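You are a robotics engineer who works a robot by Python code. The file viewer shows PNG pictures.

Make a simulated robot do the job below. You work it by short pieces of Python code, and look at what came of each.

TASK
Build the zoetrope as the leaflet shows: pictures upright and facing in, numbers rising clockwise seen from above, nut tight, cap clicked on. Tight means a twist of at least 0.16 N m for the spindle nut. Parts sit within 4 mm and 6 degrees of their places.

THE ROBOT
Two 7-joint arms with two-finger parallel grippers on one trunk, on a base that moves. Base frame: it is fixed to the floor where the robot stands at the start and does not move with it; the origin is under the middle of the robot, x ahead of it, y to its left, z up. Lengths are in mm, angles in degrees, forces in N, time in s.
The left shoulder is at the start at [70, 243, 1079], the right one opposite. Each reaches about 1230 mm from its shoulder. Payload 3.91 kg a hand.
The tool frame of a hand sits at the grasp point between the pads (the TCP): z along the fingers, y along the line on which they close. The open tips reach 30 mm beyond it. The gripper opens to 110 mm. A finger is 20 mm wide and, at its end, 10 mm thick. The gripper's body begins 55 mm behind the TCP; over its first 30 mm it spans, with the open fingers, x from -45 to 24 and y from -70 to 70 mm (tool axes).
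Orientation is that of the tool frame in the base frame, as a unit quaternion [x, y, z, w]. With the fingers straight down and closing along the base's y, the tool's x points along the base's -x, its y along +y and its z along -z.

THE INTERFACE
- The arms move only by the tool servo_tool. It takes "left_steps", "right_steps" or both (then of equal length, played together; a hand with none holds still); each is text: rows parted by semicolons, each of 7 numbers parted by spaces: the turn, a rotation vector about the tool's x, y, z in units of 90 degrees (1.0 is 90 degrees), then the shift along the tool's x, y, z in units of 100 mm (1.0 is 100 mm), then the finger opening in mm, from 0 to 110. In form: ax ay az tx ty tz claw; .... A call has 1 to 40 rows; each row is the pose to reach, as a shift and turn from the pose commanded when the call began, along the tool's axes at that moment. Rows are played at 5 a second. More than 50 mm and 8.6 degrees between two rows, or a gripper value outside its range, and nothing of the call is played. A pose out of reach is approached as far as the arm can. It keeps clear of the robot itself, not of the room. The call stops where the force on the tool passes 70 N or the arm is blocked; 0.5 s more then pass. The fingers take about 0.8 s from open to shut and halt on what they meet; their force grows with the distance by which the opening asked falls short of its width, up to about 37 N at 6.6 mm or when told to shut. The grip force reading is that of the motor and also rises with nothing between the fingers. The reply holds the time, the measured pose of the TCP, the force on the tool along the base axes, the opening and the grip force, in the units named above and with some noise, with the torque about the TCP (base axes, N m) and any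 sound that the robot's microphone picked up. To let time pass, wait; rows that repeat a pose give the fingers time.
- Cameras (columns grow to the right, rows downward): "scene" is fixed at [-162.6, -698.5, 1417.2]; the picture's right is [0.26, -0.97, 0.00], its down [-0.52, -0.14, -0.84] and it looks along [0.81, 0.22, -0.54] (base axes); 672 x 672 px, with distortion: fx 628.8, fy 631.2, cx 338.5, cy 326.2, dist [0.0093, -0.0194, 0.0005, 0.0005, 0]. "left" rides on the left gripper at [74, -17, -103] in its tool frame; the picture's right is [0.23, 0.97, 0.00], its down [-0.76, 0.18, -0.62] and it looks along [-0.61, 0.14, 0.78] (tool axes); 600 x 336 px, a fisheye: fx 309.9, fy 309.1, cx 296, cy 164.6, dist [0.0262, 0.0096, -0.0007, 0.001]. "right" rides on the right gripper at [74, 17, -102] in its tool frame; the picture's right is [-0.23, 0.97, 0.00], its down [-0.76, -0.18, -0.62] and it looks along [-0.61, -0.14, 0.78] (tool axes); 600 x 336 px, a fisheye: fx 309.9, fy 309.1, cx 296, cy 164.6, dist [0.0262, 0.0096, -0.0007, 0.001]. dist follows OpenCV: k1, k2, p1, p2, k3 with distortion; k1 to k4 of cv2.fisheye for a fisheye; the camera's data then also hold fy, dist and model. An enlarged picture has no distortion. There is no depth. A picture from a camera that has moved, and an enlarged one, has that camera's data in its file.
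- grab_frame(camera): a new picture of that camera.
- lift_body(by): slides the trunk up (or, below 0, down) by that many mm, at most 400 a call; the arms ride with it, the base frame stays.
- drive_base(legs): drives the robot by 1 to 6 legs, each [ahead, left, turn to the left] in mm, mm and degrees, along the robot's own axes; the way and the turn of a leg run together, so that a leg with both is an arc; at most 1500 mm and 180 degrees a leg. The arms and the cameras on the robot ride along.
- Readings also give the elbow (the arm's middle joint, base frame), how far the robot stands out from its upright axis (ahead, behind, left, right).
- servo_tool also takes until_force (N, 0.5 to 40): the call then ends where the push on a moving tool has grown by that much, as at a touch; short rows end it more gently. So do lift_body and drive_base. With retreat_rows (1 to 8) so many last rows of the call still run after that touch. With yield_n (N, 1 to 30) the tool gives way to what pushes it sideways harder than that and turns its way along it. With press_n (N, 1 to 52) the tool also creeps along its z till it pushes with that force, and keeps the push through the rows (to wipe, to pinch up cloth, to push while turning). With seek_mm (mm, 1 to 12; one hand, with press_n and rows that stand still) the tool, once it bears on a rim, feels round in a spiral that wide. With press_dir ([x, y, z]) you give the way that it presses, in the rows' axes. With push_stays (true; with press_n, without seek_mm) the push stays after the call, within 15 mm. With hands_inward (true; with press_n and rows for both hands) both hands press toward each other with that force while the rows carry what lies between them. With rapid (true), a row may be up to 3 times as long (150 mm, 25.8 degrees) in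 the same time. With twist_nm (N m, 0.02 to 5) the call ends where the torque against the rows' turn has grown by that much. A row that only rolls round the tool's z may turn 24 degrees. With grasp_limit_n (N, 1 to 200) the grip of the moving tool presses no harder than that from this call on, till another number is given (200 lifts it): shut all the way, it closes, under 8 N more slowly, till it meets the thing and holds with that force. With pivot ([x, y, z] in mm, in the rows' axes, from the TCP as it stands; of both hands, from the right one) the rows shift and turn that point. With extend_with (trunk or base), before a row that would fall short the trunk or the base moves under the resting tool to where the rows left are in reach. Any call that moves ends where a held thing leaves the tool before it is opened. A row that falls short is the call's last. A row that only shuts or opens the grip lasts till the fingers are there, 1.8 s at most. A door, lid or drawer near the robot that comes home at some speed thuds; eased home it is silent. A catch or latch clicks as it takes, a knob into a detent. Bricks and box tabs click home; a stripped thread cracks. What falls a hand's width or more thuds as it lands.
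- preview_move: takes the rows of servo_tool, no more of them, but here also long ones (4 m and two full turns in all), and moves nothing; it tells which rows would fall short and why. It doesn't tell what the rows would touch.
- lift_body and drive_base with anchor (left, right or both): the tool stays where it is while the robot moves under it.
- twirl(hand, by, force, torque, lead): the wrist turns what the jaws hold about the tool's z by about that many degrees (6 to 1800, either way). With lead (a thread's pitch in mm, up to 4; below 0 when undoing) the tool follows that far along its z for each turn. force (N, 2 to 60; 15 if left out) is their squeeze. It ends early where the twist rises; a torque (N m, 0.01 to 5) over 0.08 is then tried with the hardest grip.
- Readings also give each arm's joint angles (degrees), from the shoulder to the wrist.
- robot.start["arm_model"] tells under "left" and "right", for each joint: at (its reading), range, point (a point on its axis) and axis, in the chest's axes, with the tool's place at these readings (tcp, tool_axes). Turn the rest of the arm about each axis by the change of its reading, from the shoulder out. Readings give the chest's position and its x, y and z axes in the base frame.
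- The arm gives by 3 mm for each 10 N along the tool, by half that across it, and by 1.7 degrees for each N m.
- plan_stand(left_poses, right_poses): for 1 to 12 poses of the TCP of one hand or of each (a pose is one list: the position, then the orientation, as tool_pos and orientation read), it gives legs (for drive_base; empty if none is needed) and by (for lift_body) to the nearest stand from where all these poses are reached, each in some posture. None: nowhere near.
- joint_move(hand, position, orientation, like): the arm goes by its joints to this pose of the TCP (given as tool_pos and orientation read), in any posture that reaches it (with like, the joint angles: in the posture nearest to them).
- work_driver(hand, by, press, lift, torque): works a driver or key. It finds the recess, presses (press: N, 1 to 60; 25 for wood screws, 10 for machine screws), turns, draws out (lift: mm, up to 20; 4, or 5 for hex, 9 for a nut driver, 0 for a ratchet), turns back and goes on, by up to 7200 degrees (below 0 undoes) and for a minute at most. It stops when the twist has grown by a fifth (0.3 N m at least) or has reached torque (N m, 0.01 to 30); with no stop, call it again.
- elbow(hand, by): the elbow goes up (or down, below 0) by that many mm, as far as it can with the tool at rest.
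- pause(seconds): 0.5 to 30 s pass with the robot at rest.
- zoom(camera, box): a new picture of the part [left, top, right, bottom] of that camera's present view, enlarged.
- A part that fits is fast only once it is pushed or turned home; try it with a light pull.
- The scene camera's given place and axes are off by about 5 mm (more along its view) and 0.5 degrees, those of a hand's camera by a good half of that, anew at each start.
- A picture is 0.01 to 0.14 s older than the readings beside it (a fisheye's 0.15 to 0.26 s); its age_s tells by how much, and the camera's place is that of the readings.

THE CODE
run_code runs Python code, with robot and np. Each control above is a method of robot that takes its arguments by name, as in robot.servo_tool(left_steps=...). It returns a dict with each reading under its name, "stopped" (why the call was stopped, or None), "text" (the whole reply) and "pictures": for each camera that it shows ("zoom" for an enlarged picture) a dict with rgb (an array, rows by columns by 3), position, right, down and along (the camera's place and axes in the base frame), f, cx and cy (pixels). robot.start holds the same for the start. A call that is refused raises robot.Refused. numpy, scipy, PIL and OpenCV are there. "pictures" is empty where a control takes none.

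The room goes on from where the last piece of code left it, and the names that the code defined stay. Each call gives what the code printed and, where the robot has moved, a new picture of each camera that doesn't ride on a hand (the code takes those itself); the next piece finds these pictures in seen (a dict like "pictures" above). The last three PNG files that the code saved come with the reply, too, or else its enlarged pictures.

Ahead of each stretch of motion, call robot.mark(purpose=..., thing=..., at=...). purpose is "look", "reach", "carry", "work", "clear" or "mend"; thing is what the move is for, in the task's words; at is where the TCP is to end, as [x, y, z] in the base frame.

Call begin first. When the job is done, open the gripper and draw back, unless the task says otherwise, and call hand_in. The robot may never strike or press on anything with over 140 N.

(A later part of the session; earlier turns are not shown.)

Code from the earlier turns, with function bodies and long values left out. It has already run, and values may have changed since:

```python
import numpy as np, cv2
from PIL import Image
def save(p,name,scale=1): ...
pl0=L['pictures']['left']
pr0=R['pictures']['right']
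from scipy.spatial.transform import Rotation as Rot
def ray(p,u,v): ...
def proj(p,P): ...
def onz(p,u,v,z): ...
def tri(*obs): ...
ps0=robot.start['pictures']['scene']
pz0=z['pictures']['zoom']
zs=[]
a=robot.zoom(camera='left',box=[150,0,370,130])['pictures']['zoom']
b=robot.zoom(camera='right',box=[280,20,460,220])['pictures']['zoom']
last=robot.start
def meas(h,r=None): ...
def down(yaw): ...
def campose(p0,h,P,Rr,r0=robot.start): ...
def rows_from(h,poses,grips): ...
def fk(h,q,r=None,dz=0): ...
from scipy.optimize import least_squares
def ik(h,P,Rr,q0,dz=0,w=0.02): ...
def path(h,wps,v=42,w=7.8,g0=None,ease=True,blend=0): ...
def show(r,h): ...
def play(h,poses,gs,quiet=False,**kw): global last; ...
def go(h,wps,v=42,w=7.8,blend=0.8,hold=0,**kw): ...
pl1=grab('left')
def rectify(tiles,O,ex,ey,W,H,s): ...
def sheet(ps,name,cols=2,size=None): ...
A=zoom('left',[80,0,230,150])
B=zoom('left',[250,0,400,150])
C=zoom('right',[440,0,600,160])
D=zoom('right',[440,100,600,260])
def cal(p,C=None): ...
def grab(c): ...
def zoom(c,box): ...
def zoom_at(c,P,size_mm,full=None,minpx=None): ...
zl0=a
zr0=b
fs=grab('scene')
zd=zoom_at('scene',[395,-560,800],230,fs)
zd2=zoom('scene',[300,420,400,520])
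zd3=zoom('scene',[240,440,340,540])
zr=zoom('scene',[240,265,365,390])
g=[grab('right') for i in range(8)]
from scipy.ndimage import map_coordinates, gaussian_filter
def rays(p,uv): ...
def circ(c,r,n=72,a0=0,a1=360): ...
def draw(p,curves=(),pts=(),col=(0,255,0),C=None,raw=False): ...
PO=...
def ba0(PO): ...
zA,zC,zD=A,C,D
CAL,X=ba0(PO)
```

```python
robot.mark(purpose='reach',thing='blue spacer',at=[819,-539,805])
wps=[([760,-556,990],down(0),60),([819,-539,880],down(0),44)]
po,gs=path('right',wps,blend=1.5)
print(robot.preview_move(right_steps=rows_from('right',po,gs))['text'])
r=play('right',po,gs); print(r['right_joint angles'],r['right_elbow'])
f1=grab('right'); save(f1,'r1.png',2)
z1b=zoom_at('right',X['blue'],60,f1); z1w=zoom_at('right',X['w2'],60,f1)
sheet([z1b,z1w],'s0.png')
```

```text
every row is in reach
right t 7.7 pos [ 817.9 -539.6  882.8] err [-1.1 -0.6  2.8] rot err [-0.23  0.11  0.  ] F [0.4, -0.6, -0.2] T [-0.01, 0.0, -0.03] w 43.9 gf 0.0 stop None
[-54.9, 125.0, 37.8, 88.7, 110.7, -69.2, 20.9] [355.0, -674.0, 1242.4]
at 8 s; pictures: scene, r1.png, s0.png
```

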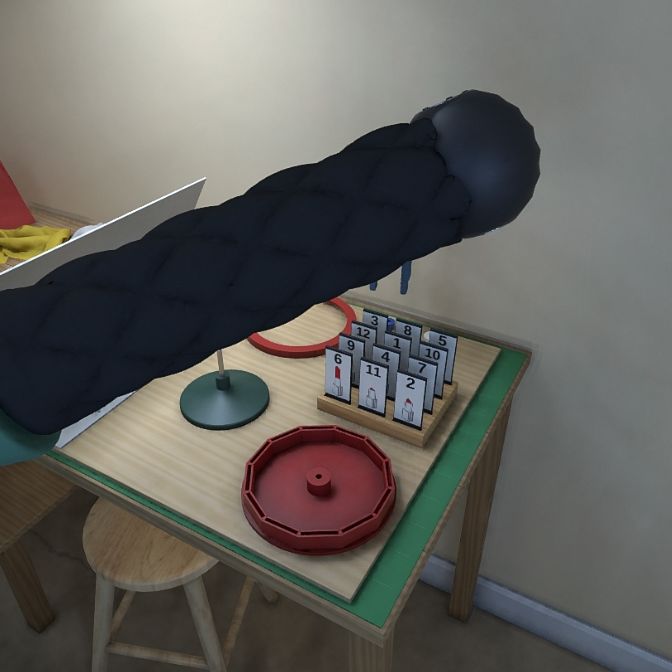

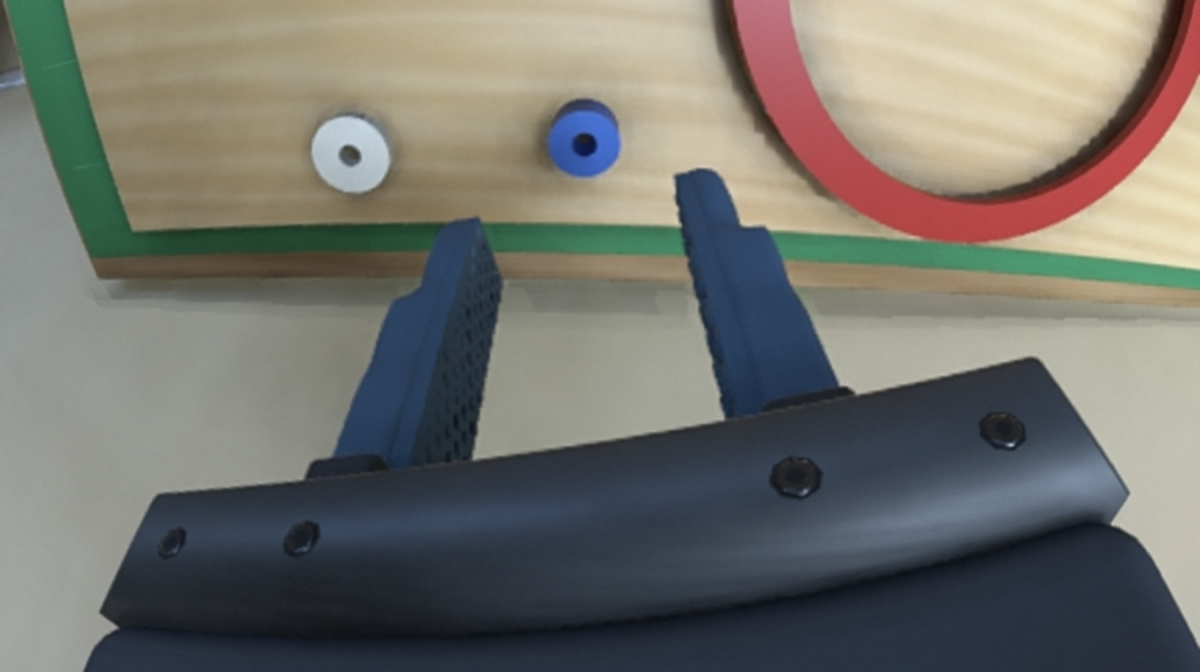

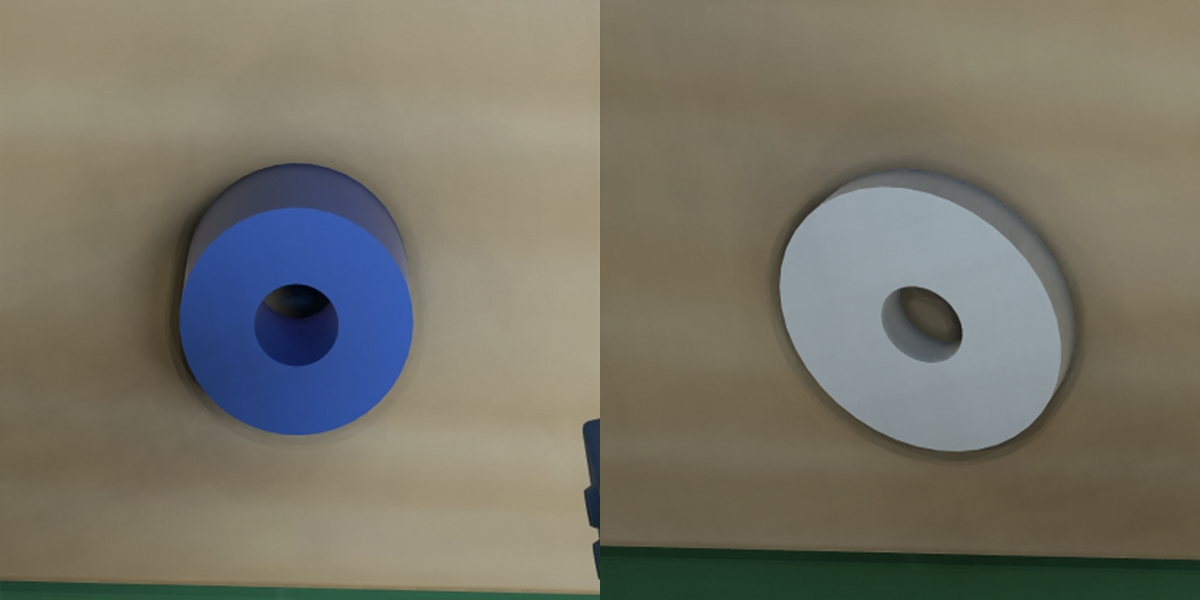

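```python
def grad_imgs(p,s=1.0):
    key='_g%g'%s
    if key not in p:
        im=np.sqrt(p['rgb'].astype(np.float32))*16
        p[key]=[np.stack([gaussian_filter(im[...,k],s,order=o) for k in range(3)],-1) for o in((0,1),(1,0))]
    return p[key]
def gmag(p,uv,nrm,s=1.0):
    gx,gy=grad_imgs(p,s); co=[uv[...,1].ravel(),uv[...,0].ravel()]
    g=np.stack([map_coordinates(gx[...,k],co,order=1,cval=0).reshape(uv.shape[:-1])*nrm[...,0]+map_coordinates(gy[...,k],co,order=1,cval=0).reshape(uv.shape[:-1])*nrm[...,1] for k in range(3)],-1)
    return np.linalg.norm(g,axis=-1)
def edge_search(p,uv,nrm,k,thr=2.0):
    ts=np.arange(-k,k+.01,.25); S=uv[:,None]+ts[None,:,None]*nrm[:,None]
    g=gmag(p,S,np.broadcast_to(nrm[:,None],S.shape)); i=g.argmax(1)
    ok=(i>0)&(i<len(ts)-1)&(g.max(1)>thr)
    return S[np.arange(len(uv)),i],ok
def cnorm(q,c,r,n,a0=0,a1=360):
    uv=proj(q,circ(c,r,n,a0,a1)); u2=proj(q,circ(c,r+.05,n,a0,a1)); t=proj(q,circ(c,r,n,a0+.1,a1+.1))-uv
    nr=np.c_[t[:,1],-t[:,0]]; nr/=np.linalg.norm(nr,axis=1,keepdims=True); return uv,nr
def backz(q,uv,z):
    d=rays(q,uv); return q['position']+d*((z-q['position'][2])/d[:,2])[:,None]
def fitcirc(p,c,r,sh=3.0,dr=1.5,n=90,k=3,fixr=False,arc=(0,360)):
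    """fit a level circle at height c[2] in one picture; returns centre, r, edge points, rms"""
    q=cal(p); c=np.array(c,float); best=(-1,)
    sc=q['f']/np.linalg.norm(c-q['position']); st=max(1.5/sc,0.15)
    for rr in ([r] if fixr else np.arange(r-dr,r+dr+1e-6,st)):
        uv,nr=cnorm(q,c,rr,48,*arc)
        o=np.arange(-sh*sc,sh*sc+.1,max(1.5,sh*sc/20)); ox,oy=np.meshgrid(o,o); off=np.c_[ox.ravel(),oy.ravel()]
        S=uv[None]+off[:,None]; g=np.sqrt(gmag(p,S,np.broadcast_to(nr,S.shape),1.5)).mean(1); i=g.argmax()
        if g[i]>best[0]: best=(g[i],rr,off[i])
    r=best[1]; c=backz(q,proj(q,c)+best[2],c[2])[0]
    for kk in(k+1,k,2):
        uv,nr=cnorm(q,c,r,n,*arc); E,ok=edge_search(p,uv,nr,kk); E=E[ok]; W=backz(q,E,c[2])
        f=lambda x:(np.hypot(W[:,0]-x[0],W[:,1]-x[1])-(r if fixr else x[2]))*sc
        s=least_squares(f,[c[0],c[1],r],loss='cauchy',f_scale=.5); c[:2]=s.x[:2]; r=r if fixr else s.x[2]
    inl=np.abs(s.fun)<1.0
    return c,r,E[inl],(round(float(np.sqrt(np.mean(s.fun[inl]**2))/sc),3),int(inl.sum()))
def crop(im,p,c,size_mm,out=300):
    q=cal(p); u,v=proj(q,c)[0]; s=size_mm*q['f']/np.linalg.norm(np.array(c)-q['position'])
    return np.array(Image.fromarray(im).crop((int(u-s/2),int(v-s/2),int(u+s/2),int(v+s/2))).resize((out,out),Image.LANCZOS))
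CO={}  # name -> list of (picture, edge points)
CP={}  # name -> [x,y,z,r]
def addc(name,p,c=None,r=None,size=None,**kw):
    if c is None: c=CP[name][:3]
    if r is None: r=CP[name][3]
    c2,r2,E,q_=fitcirc(p,c,r,**kw); print(name,p['cam'],c2,round(r2,2),q_)
    CO.setdefault(name,[]).append((p,E)); CP.setdefault(name,np.r_[c2,r2])
    return crop(draw(p,pts=E),p,c2,size or r2*3.2)
ims=[]
ims.append(addc('blue',z1b,X['blue'],11,sh=5))
ims.append(addc('blue',zr0,X['blue'],11))
ims.append(addc('w2',z1w,X['w2'],13.5,sh=5))
ims.append(addc('w2',zr0,X['w2'],13.5))
ims.append(addc('w1',zs[0],X['w1'],13.5))
ims.append(addc('w1',zD,X['w1'],13.5))
ims.append(addc('nut',zs[0],X['nut'],14))
ims.append(addc('nut',zl0,X['nut'],14))
ims.append(addc('nut',zD,X['nut'],14))
ims.append(addc('hub',zd2,X['hub'],15))
ims.append(addc('hub',zA,X['hub'],15))
ims.append(addc('sp',zs[2],X['sp'],2.5,sh=2,dr=.7))
sheet(ims,'s0.png',4)
for nm,p,rr in[('blue',z1b,4),('w2',z1w,4),('hub',zd2,4),('nut',zs[0],4)]: print(nm,fitcirc(p,CP[nm][:3],rr,sh=1,dr=.7)[:2])
```

```text
blue right [ 820.14 -540.02  784.09] 12.35 (0.028, 89)
blue right [ 820.48 -539.57  784.09] 12.0 (0.193, 88)
w2 right [ 803.92 -625.45  778.09] 15.39 (0.03, 88)
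w2 right [ 803.7  -624.05  778.09] 15.15 (0.181, 90)
w1 scene [ 830.97 -191.43  778.89] 14.89 (0.109, 90)
w1 right [ 830.32 -192.75  778.89] 14.97 (0.226, 90)
nut scene [ 895.36 -101.92  786.69] 14.69 (0.126, 80)
nut left [ 895.98 -103.36  786.69] 14.63 (0.163, 90)
nut right [ 894.6  -103.79  786.69] 14.54 (0.355, 79)
hub scene [ 400.43 -528.14  803.51] 15.8 (0.054, 90)
hub left [ 401.99 -529.09  803.51] 15.96 (0.204, 90)
sp scene [ 541.21 -332.68  901.19] 2.9 (0.087, 87)
blue (array([ 820.17, -540.  ,  784.09]), np.float64(4.445141988212888))
w2 (array([ 803.92, -625.45,  778.09]), np.float64(4.427751692858186))
hub (array([ 400.48, -528.14,  803.51]), np.float64(4.194729806081824))
nut (array([ 895.39, -101.88,  786.69]), np.float64(4.226760859241005))
at 8 s; pictures: s0.png
```

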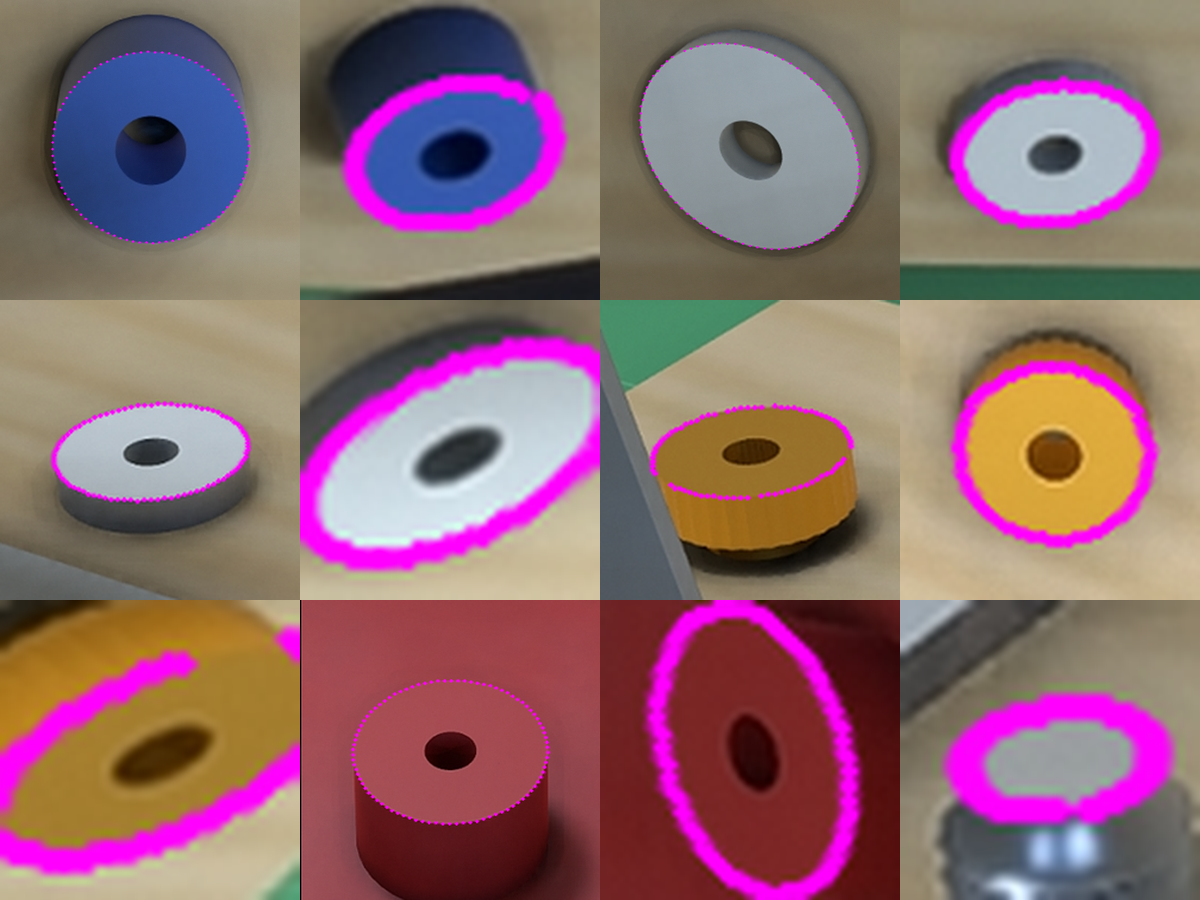

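```python
zr['cam']='scene'
P_=onz(cal(zr),321,305,788); print(P_)
z1r=zoom('right',[350,0,600,130])
ims=[addc('ringo',zr,P_,101,sh=8,dr=8,size=220)]
ims.append(addc('ringi',zr,CP['ringo'][:3],CP['ringo'][3]-17,sh=3,dr=3,size=220))
sheet(ims+[draw(z1r,[circ(CP['ringo'],CP['ringo'][3]),circ(CP['ringi'],CP['ringi'][3])])],'s0.png',3)
for k in['nut','w1','w2','blue','hub']: PO.pop(k,None)
def stopkey(p): return (p['cam'],)+tuple(np.round(p['position'],1))+tuple(np.round(p['along'],4))
NU={}
def calp(p,Cc,Nu):
    d=Cc[p['cam']]+Nu.get(stopkey(p),0); return cal(p,{p['cam']:d})
TIES=[]  # functions of (circle dict, point dict) giving residuals
def ba(verbose=True):
    global CAL,NU
    cn=list(CO); pn=list(PO)
    pics={}
    for k in cn:
        for p,E in CO[k]: pics[id(p)]=p
    for k in pn:
        for p,u,v in PO[k]: pics[id(p)]=p
    stops=sorted({stopkey(p) for p in pics.values() if p['cam']!='scene'})
    sk={i:stopkey(p) for i,p in pics.items()}
    def camdir(p,uv):
        q=dict(p); q['right'],q['down'],q['along']=np.eye(3); return rays(q,uv)
    base={}
    for i,p in pics.items():
        A_=np.array([p['right'],p['down'],p['along']],float).T; U,_,Vt=np.linalg.svd(A_); base[sk[i]]=(np.array(p['position'],float),U@Vt)
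    cobs=[(j,sk[id(p)],camdir(p,E[np.linspace(0,len(E)-1,20).astype(int)]),p['f']) for j,k in enumerate(cn) for p,E in CO[k]]
    pobs=[(j,sk[id(p)],camdir(p,[[u,v]])[0],p['f']) for j,k in enumerate(pn) for p,u,v in PO[k]]
    ns=len(stops); o1=18+6*ns; o2=o1+4*len(cn)
    x0=np.r_[CAL['scene'],CAL['left'],CAL['right'],np.concatenate([NU.get(s,np.zeros(6)) for s in stops]),np.concatenate([CP[k] for k in cn]),np.concatenate([X[k] if k in X else tri(*[(cal(p),u,v) for p,u,v in PO[k]])[0] for k in pn])]
    def f(x):
        Cc={'scene':x[:6],'left':x[6:12],'right':x[12:18]}; Nu=dict(zip(stops,x[18:o1].reshape(-1,6)))
        cs=x[o1:o2].reshape(-1,4); ps=x[o2:].reshape(-1,3); T={}
        for s,(o,A_) in base.items():
            d=Cc[s[0]]+Nu.get(s,0); T[s]=(o+A_@d[:3],A_@Rot.from_rotvec(d[3:],degrees=True).as_matrix())
        res=[x[:6]/[4,4,6,.4,.4,.4],x[6:12]/[2.5,2.5,2.5,.25,.25,.25],x[12:18]/[2.5,2.5,2.5,.25,.25,.25],(x[18:o1].reshape(-1,6)/[.3,.3,.3,.05,.05,.05]).ravel()]
        for j,s,dc,ff in cobs:
            o,A_=T[s]; d=dc@A_.T; c=cs[j]; t=(c[2]-o[2])/d[:,2]; W=o+d*t[:,None]
            res.append((np.hypot(W[:,0]-c[0],W[:,1]-c[1])-c[3])/(t/ff*1.0+0.05))
        for j,s,dc,ff in pobs:
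            o,A_=T[s]; d=A_@dc; w=ps[j]-o; res.append((w-d*(w@d))/((w@d)/ff*1.5+0.1))
        for t in TIES: res.append(np.atleast_1d(t(dict(zip(cn,cs)),dict(zip(pn,ps)))))
        return np.concatenate(res)
    s=least_squares(f,x0,loss='soft_l1',x_scale='jac',max_nfev=60); x=s.x
    sd=np.sqrt(np.diag(np.linalg.pinv(s.jac.T@s.jac)))
    CAL={'scene':x[:6],'left':x[6:12],'right':x[12:18]}; NU=dict(zip(stops,x[18:o1].reshape(-1,6)))
    for j,k in enumerate(cn): CP[k]=x[o1+4*j:o1+4*j+4].copy()
    for j,k in enumerate(pn): X[k]=x[o2+3*j:o2+3*j+3].copy()
    if verbose:
        print('CAL',x[:18].reshape(3,6),'\nsd',sd[:18].reshape(3,6),'rms',np.sqrt(np.mean(s.fun**2)))
        print('nuis max',np.abs(x[18:o1].reshape(-1,6)).max(0))
        for j,k in enumerate(cn): print(k,CP[k],sd[o1+4*j:o1+4*j+4])
        if verbose>1:
            for k in pn: print(k,X[k])
TIES=[lambda c,p:[(c['w1'][2]-c['w2'][2])/.2,(c['w1'][3]-c['w2'][3])/.03,(c['ringo'][2]-c['ringi'][2])/.05,(c['ringo'][0]-c['ringi'][0])/.05,(c['ringo'][1]-c['ringi'][1])/.05],
      lambda c,p:(c['sp'][:3]-p['sp'])/.3,
      lambda c,p:[(p[k][2]-p['c2r'][2])/.5 for k in('c2l','c5r','c6','c3')]]
ba(2)
```

```text
[ 769.92 -382.23  788.  ]
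ringo scene [ 778.7  -379.36  788.  ] 104.42 (0.17, 59)
ringi scene [ 778.73 -379.54  788.  ] 87.15 (0.178, 75)
CAL [[ 5.23 -0.75  5.6  -0.1   0.1  -0.14]
 [ 0.21  0.14 -4.12  0.03 -0.08  0.61]
 [ 0.68 -1.37  1.7  -0.12  0.32  0.11]] 
sd [[3.32 2.76 4.28 0.13 0.14 0.18]
 [2.12 2.18 3.93 0.2  0.2  0.23]
 [2.11 2.17 2.73 0.14 0.09 0.15]] rms 0.34428516342825305
nuis max [0.03 0.07 0.02 0.01 0.01 0.01]
blue [ 819.44 -541.21  789.47   11.99] [2.5  2.04 2.83 0.08]
w2 [ 804.07 -624.88  781.69   15.03] [2.54 2.12 2.76 0.07]
w1 [ 834.2  -192.61  781.68   15.02] [2.8  2.17 2.77 0.07]
nut [ 898.44 -103.29  790.07   14.76] [3.04 2.21 3.08 0.09]
hub [ 403.77 -528.57  802.12   15.92] [2.73 2.25 2.8  0.09]
sp [ 544.51 -332.74  901.62    2.93] [2.57 2.16 2.44 0.08]
ringo [-156.26 -702.22 1414.75    0.01] [9.07 4.66 5.19 1.03]
ringi [-156.26 -702.22 1414.75    0.01] [9.07 4.66 5.19 0.85]
sp [ 544.48 -332.7   901.6 ]
c2r [ 535.21 -645.22  888.95]
c2l [ 545.28 -603.09  888.87]
c5r [ 650.78 -675.26  889.03]
c6 [ 573.02 -491.23  888.71]
c3 [ 689.41 -521.17  889.02]
bc [978.62 -72.75 775.7 ]
gc [1008.45  -31.7   766.99]
eb [ 786.52 -254.15  779.26]
at 8 s; pictures: s0.png
```

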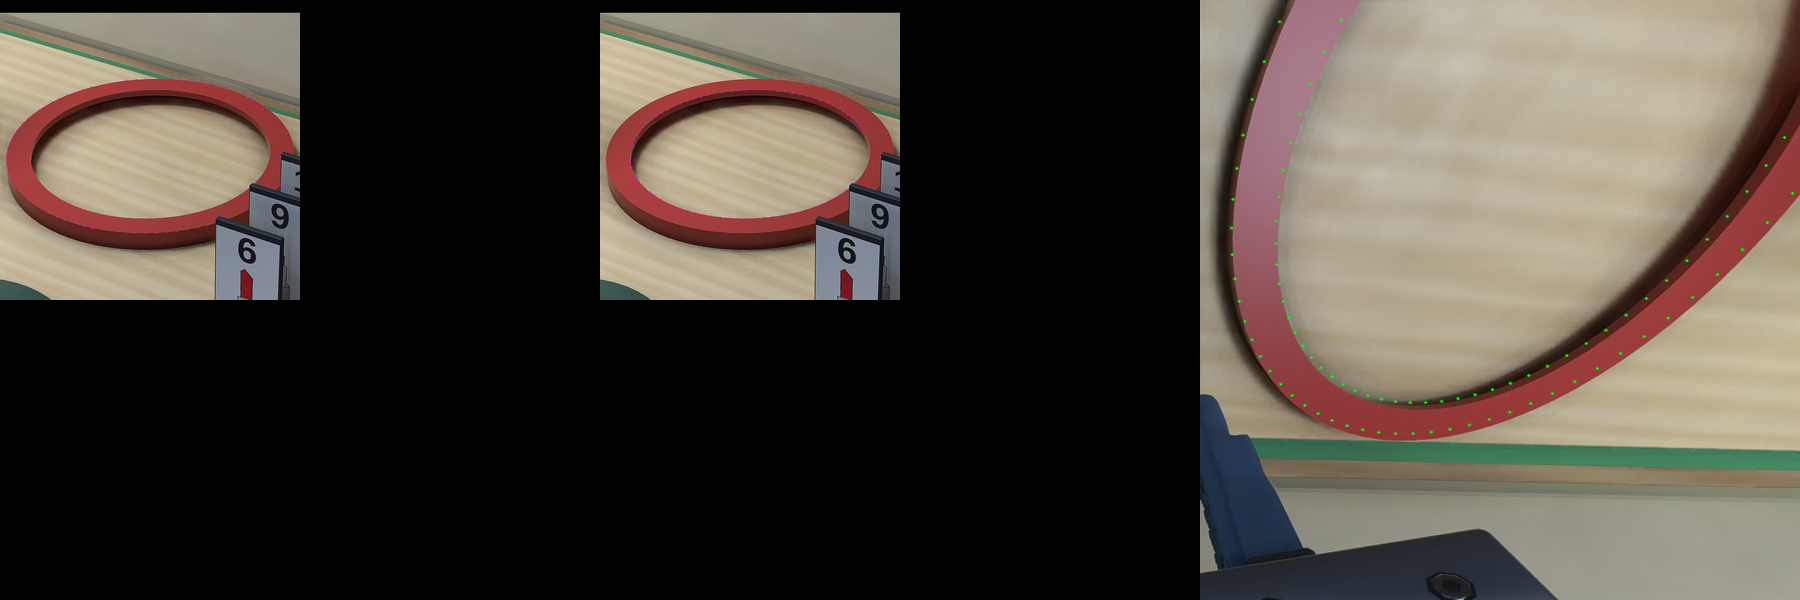

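```python
for k in('ringo','ringi'): CP.pop(k); CO.pop(k)
addc('ringo',zr,[779,-381,792],104,sh=5,dr=2); addc('ringi',zr,CP['ringo'][:3],87,sh=2,dr=2)
i1=addc('ringo',z1r,sh=4,dr=1.5,n=180); i2=addc('ringi',z1r,sh=4,dr=1.5,n=180)
ba()
def tool_pt(h,p,r=None):
    P,Rr=meas(h,r); return P+Rr.apply(p)
fa=zoom('right',[205,95,275,165]); fb=zoom('right',[320,70,390,140]); fc=zoom('scene',[340,230,440,330])
w=last['right_width']
tips=np.array([tool_pt('right',[x,s*y,30]) for s in(-1,1) for x in(-10,0,10) for y in(w/2,w/2+10)])
sheet([draw(fa,[tips]),draw(fb,[tips]),draw(fc,[tips])],'s0.png',3)
print(last['right_tool_pos'],last['right_orientation'])
```

```text
ringo scene [ 779.19 -381.84  792.  ] 104.88 (0.128, 78)
ringi scene [ 779.24 -381.84  792.  ] 87.5 (0.118, 86)
ringo right [ 782.75 -382.11  792.  ] 104.05 (0.137, 98)
ringi right [ 782.72 -382.03  792.  ] 86.79 (0.115, 106)
CAL [[ 5.17 -1.11  5.21 -0.12  0.11 -0.14]
 [ 0.25  0.11 -4.19  0.03 -0.08  0.61]
 [ 0.6  -1.5   1.95 -0.13  0.32  0.1 ]] 
sd [[2.94 2.31 4.13 0.06 0.1  0.09]
 [2.11 2.14 4.   0.2  0.19 0.21]
 [2.07 2.15 2.77 0.11 0.08 0.13]] rms 0.3452634232634714
nuis max [0.03 0.1  0.03 0.01 0.01 0.01]
blue [ 819.4  -541.31  789.37   11.98] [2.54 2.02 2.81 0.07]
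w2 [ 804.09 -624.93  781.56   15.02] [2.55 2.1  2.74 0.06]
w1 [ 834.23 -192.59  781.56   15.02] [2.78 2.07 2.75 0.06]
nut [ 898.38 -103.32  789.98   14.76] [3.06 2.13 3.06 0.09]
hub [ 403.63 -528.65  802.22   15.92] [2.73 2.18 2.75 0.09]
sp [ 544.43 -332.76  901.7     2.93] [2.58 2.14 2.47 0.08]
ringo [ 783.11 -380.55  789.32  105.32] [2.5  1.96 2.52 0.31]
ringi [ 783.11 -380.55  789.32   87.82] [2.5  1.96 2.52 0.26]
[817.9, -539.6, 882.8] [0.0, 1.0, -0.002, -0.001]
at 8 s; pictures: none, as the robot has not moved
```

View /workdir/runs/start0/s0.png

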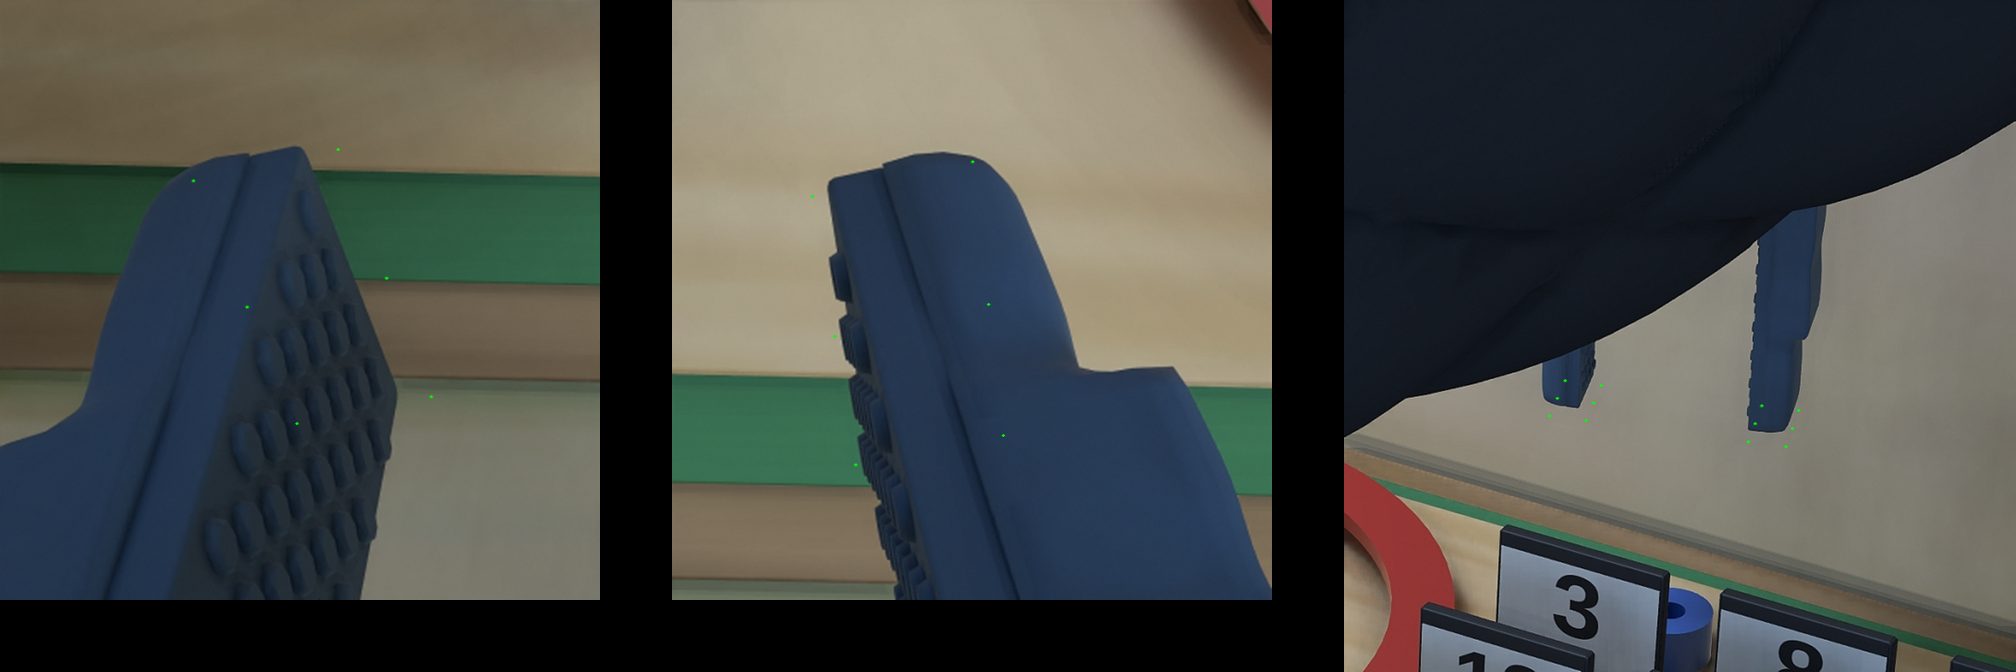

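```python
def mount(p,h,r):
    P,Rr=meas(h,r); A_=np.array([p['right'],p['down'],p['along']]).T
    return Rr.inv().apply(p['position']-P), Rr.inv().as_matrix()@A_
print(mount(pr0,'right',robot.start)); print(mount(f1,'right',last)); print(mount(pl0,'left',robot.start)); print(mount(grab('left'),'left',last))
print(cal(f1)['position']-f1['position'])
print(robot.start['text'])
```

```text
(array([  75.01,   16.7 , -103.55]), array([[-0.23, -0.76, -0.61],
       [ 0.97, -0.18, -0.14],
       [-0.  , -0.62,  0.78]]))
(array([  73.01,   16.49, -103.32]), array([[-0.23, -0.76, -0.61],
       [ 0.97, -0.18, -0.14],
       [-0.  , -0.62,  0.78]]))
(array([  75.4 ,  -18.1 , -101.74]), array([[ 0.23, -0.76, -0.61],
       [ 0.97,  0.18,  0.14],
       [ 0.  , -0.62,  0.78]]))
(array([  75.08,  -18.99, -100.7 ]), array([[ 0.23, -0.76, -0.61],
       [ 0.97,  0.18,  0.14],
       [-0.  , -0.63,  0.78]]))
[ 0.17  0.57 -2.46]
time_s: 0.0
left_tool_pos: [746.3, -108.4, 1119.2]
left_orientation: [0.0, 1.0, 0.001, 0.0]
left_wrist_force: [-0.1, 0.2, 0.1]
left_torque: [0.0, -0.01, 0.01]
left_width: 110.0
left_grip_force: 0.1
left_joint angles: [96.2, 15.0, -72.3, 90.4, -83.9, 108.9, -102.7]
left_elbow: [597.3, 347.5, 1149.8]
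right_tool_pos: [468.4, -650.1, 1086.0]
right_orientation: [0.0, 1.0, 0.0, -0.001]
right_wrist_force: [-1.0, 0.9, -0.3]
right_torque: [-0.02, 0.0, -0.06]
right_width: 109.8
right_grip_force: 0.0
right_joint angles: [-61.6, 81.6, 89.4, 118.6, 99.9, -115.7, 22.5]
right_elbow: [31.1, -780.8, 1060.2]
trunk travel left (down, up): [-524.0, 416.0]
robot x, y, heading: [0.6, -0.4, -0.1]
stands out: [800.0, 270.0, 429.0, 864.0]
chest position: [7.8, -5.7, 1078.7]
chest axes: [[1.0, 0.0, -0.0076], [0.0, 1.0, 0.0047], [0.0076, -0.0047, 1.0]]
at 8 s; pictures: none, as the robot has not moved
```

```python
print(f1['position'],z1b['position'],fa['position'],grab('right')['position'])
last=robot.pause(seconds=0.5); print(last['text'])
g_=grab('right'); print(g_['position'],mount(g_,'right',last)[0]); print(mount(grab('left'),'left',last)[0])
```

```text
[ 745.1 -522.7  986.2] [ 745.1 -522.7  986.2] [ 745.1 -522.7  986.2] [ 745.1 -522.7  986.2]
time_s: 8.2
left_tool_pos: [467.9, 102.3, 1258.8]
left_orientation: [0.069, 0.972, -0.208, -0.086]
left_wrist_force: [-0.3, 0.6, -1.1]
left_mean force: [0.11, 0.28, -0.62]
left_torque: [-0.05, -0.02, -0.03]
left_width: 110.0
left_grip_force: 0.1
left_joint angles: [103.9, 46.8, -59.0, 124.1, -44.6, 93.1, -96.9]
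left_elbow: [447.4, 614.2, 1192.6]
right_tool_pos: [818.0, -539.7, 882.8]
right_orientation: [0.0, 1.0, -0.002, -0.001]
right_wrist_force: [-0.7, -0.7, -1.1]
right_mean force: [-0.13, 0.06, 0.2]
right_torque: [-0.01, 0.02, -0.05]
right_width: 43.9
right_grip_force: 0.1
right_joint angles: [-54.9, 125.0, 37.8, 88.6, 110.8, -69.3, 20.9]
right_elbow: [355.0, -674.0, 1242.4]
trunk travel left (down, up): [-524.0, 416.0]
robot x, y, heading: [0.6, -0.4, -0.1]
stands out: [880.0, 270.0, 706.0, 769.0]
chest position: [9.5, -1.5, 1079.6]
chest axes: [[1.0, 0.0, -0.0088], [0.0, 1.0, 0.0015], [0.0088, -0.0015, 1.0]]
[ 745.3 -522.8  986.2] [  72.91   16.49 -103.32]
[  75.08  -18.99 -100.7 ]
at 8 s; pictures: scene
```

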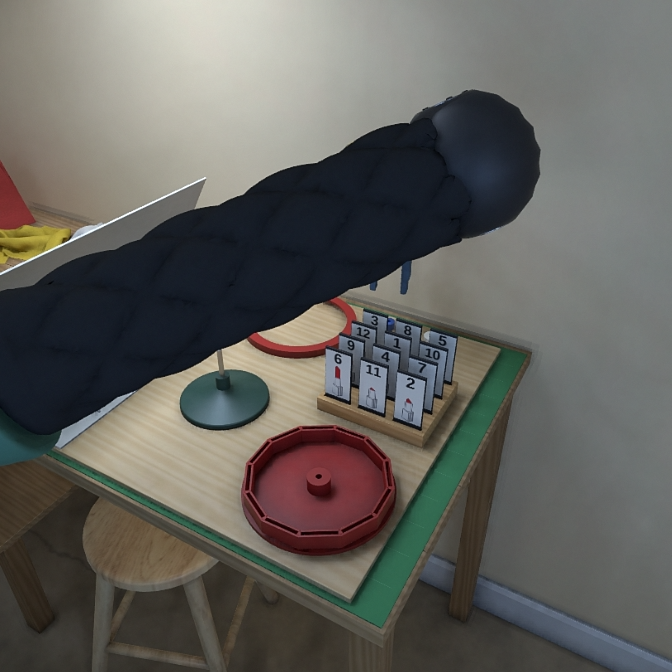

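```python
def axes(p):
    A_=np.array([p['right'],p['down'],p['along']],float).T; U,_,Vt=np.linalg.svd(A_); return U@Vt
def nomR(sg):
    al=np.array([-74,-17*sg,103.]); al/=np.linalg.norm(al); rt=np.cross(al,[0,0,1.]); rt/=np.linalg.norm(rt); rt*=np.sign(rt[1]); return np.array([rt,np.cross(al,rt),al]).T
MR={}
MR['right']=Rot.from_matrix([mount(pr0,'right',robot.start)[1],mount(g_,'right',last)[1]]).mean().as_matrix()
MR['left']=Rot.from_matrix([mount(pl0,'left',robot.start)[1],mount(grab('left'),'left',last)[1]]).mean().as_matrix()
for h,pp,rr in(('right',pr0,robot.start),('right',g_,last),('left',pl0,robot.start),('left',grab('left'),last)):
    print(h,Rot.from_matrix(mount(pp,h,rr)[1]@MR[h].T).as_rotvec(degrees=True))
MT0={'right':np.array([74,17,-102.]),'left':np.array([74,-17,-103.])}; MT={k:v.copy() for k,v in MT0.items()}
PAD=np.array([10,0.8,30.])
def toolof(p,MT_=None):
    h=p['cam']; Rt=axes(p)@MR[h].T; return np.array(p['position'],float)-Rt@(MT_ or MT)[h], Rot.from_matrix(Rt)
def tool(h): return toolof(grab(h))
la=zoom('left',[140,60,210,130]); lb=zoom('left',[380,105,450,175])
sheet([la,lb,np.array(Image.fromarray(fc['rgb'][340:460,180:480]).resize((1200,480),Image.LANCZOS))[:,:600],np.array(Image.fromarray(fc['rgb'][340:460,180:480]).resize((1200,480),Image.LANCZOS))[:,600:],np.array(Image.fromarray(zr0['rgb'][160:360,350:550]).resize((600,600),Image.LANCZOS))],'s0.png',3)
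```

```text
right [-0.01 -0.03 -0.02]
right [0.01 0.03 0.02]
left [0.06 0.11 0.07]
left [-0.06 -0.11 -0.07]
at 8 s; pictures: s0.png
```

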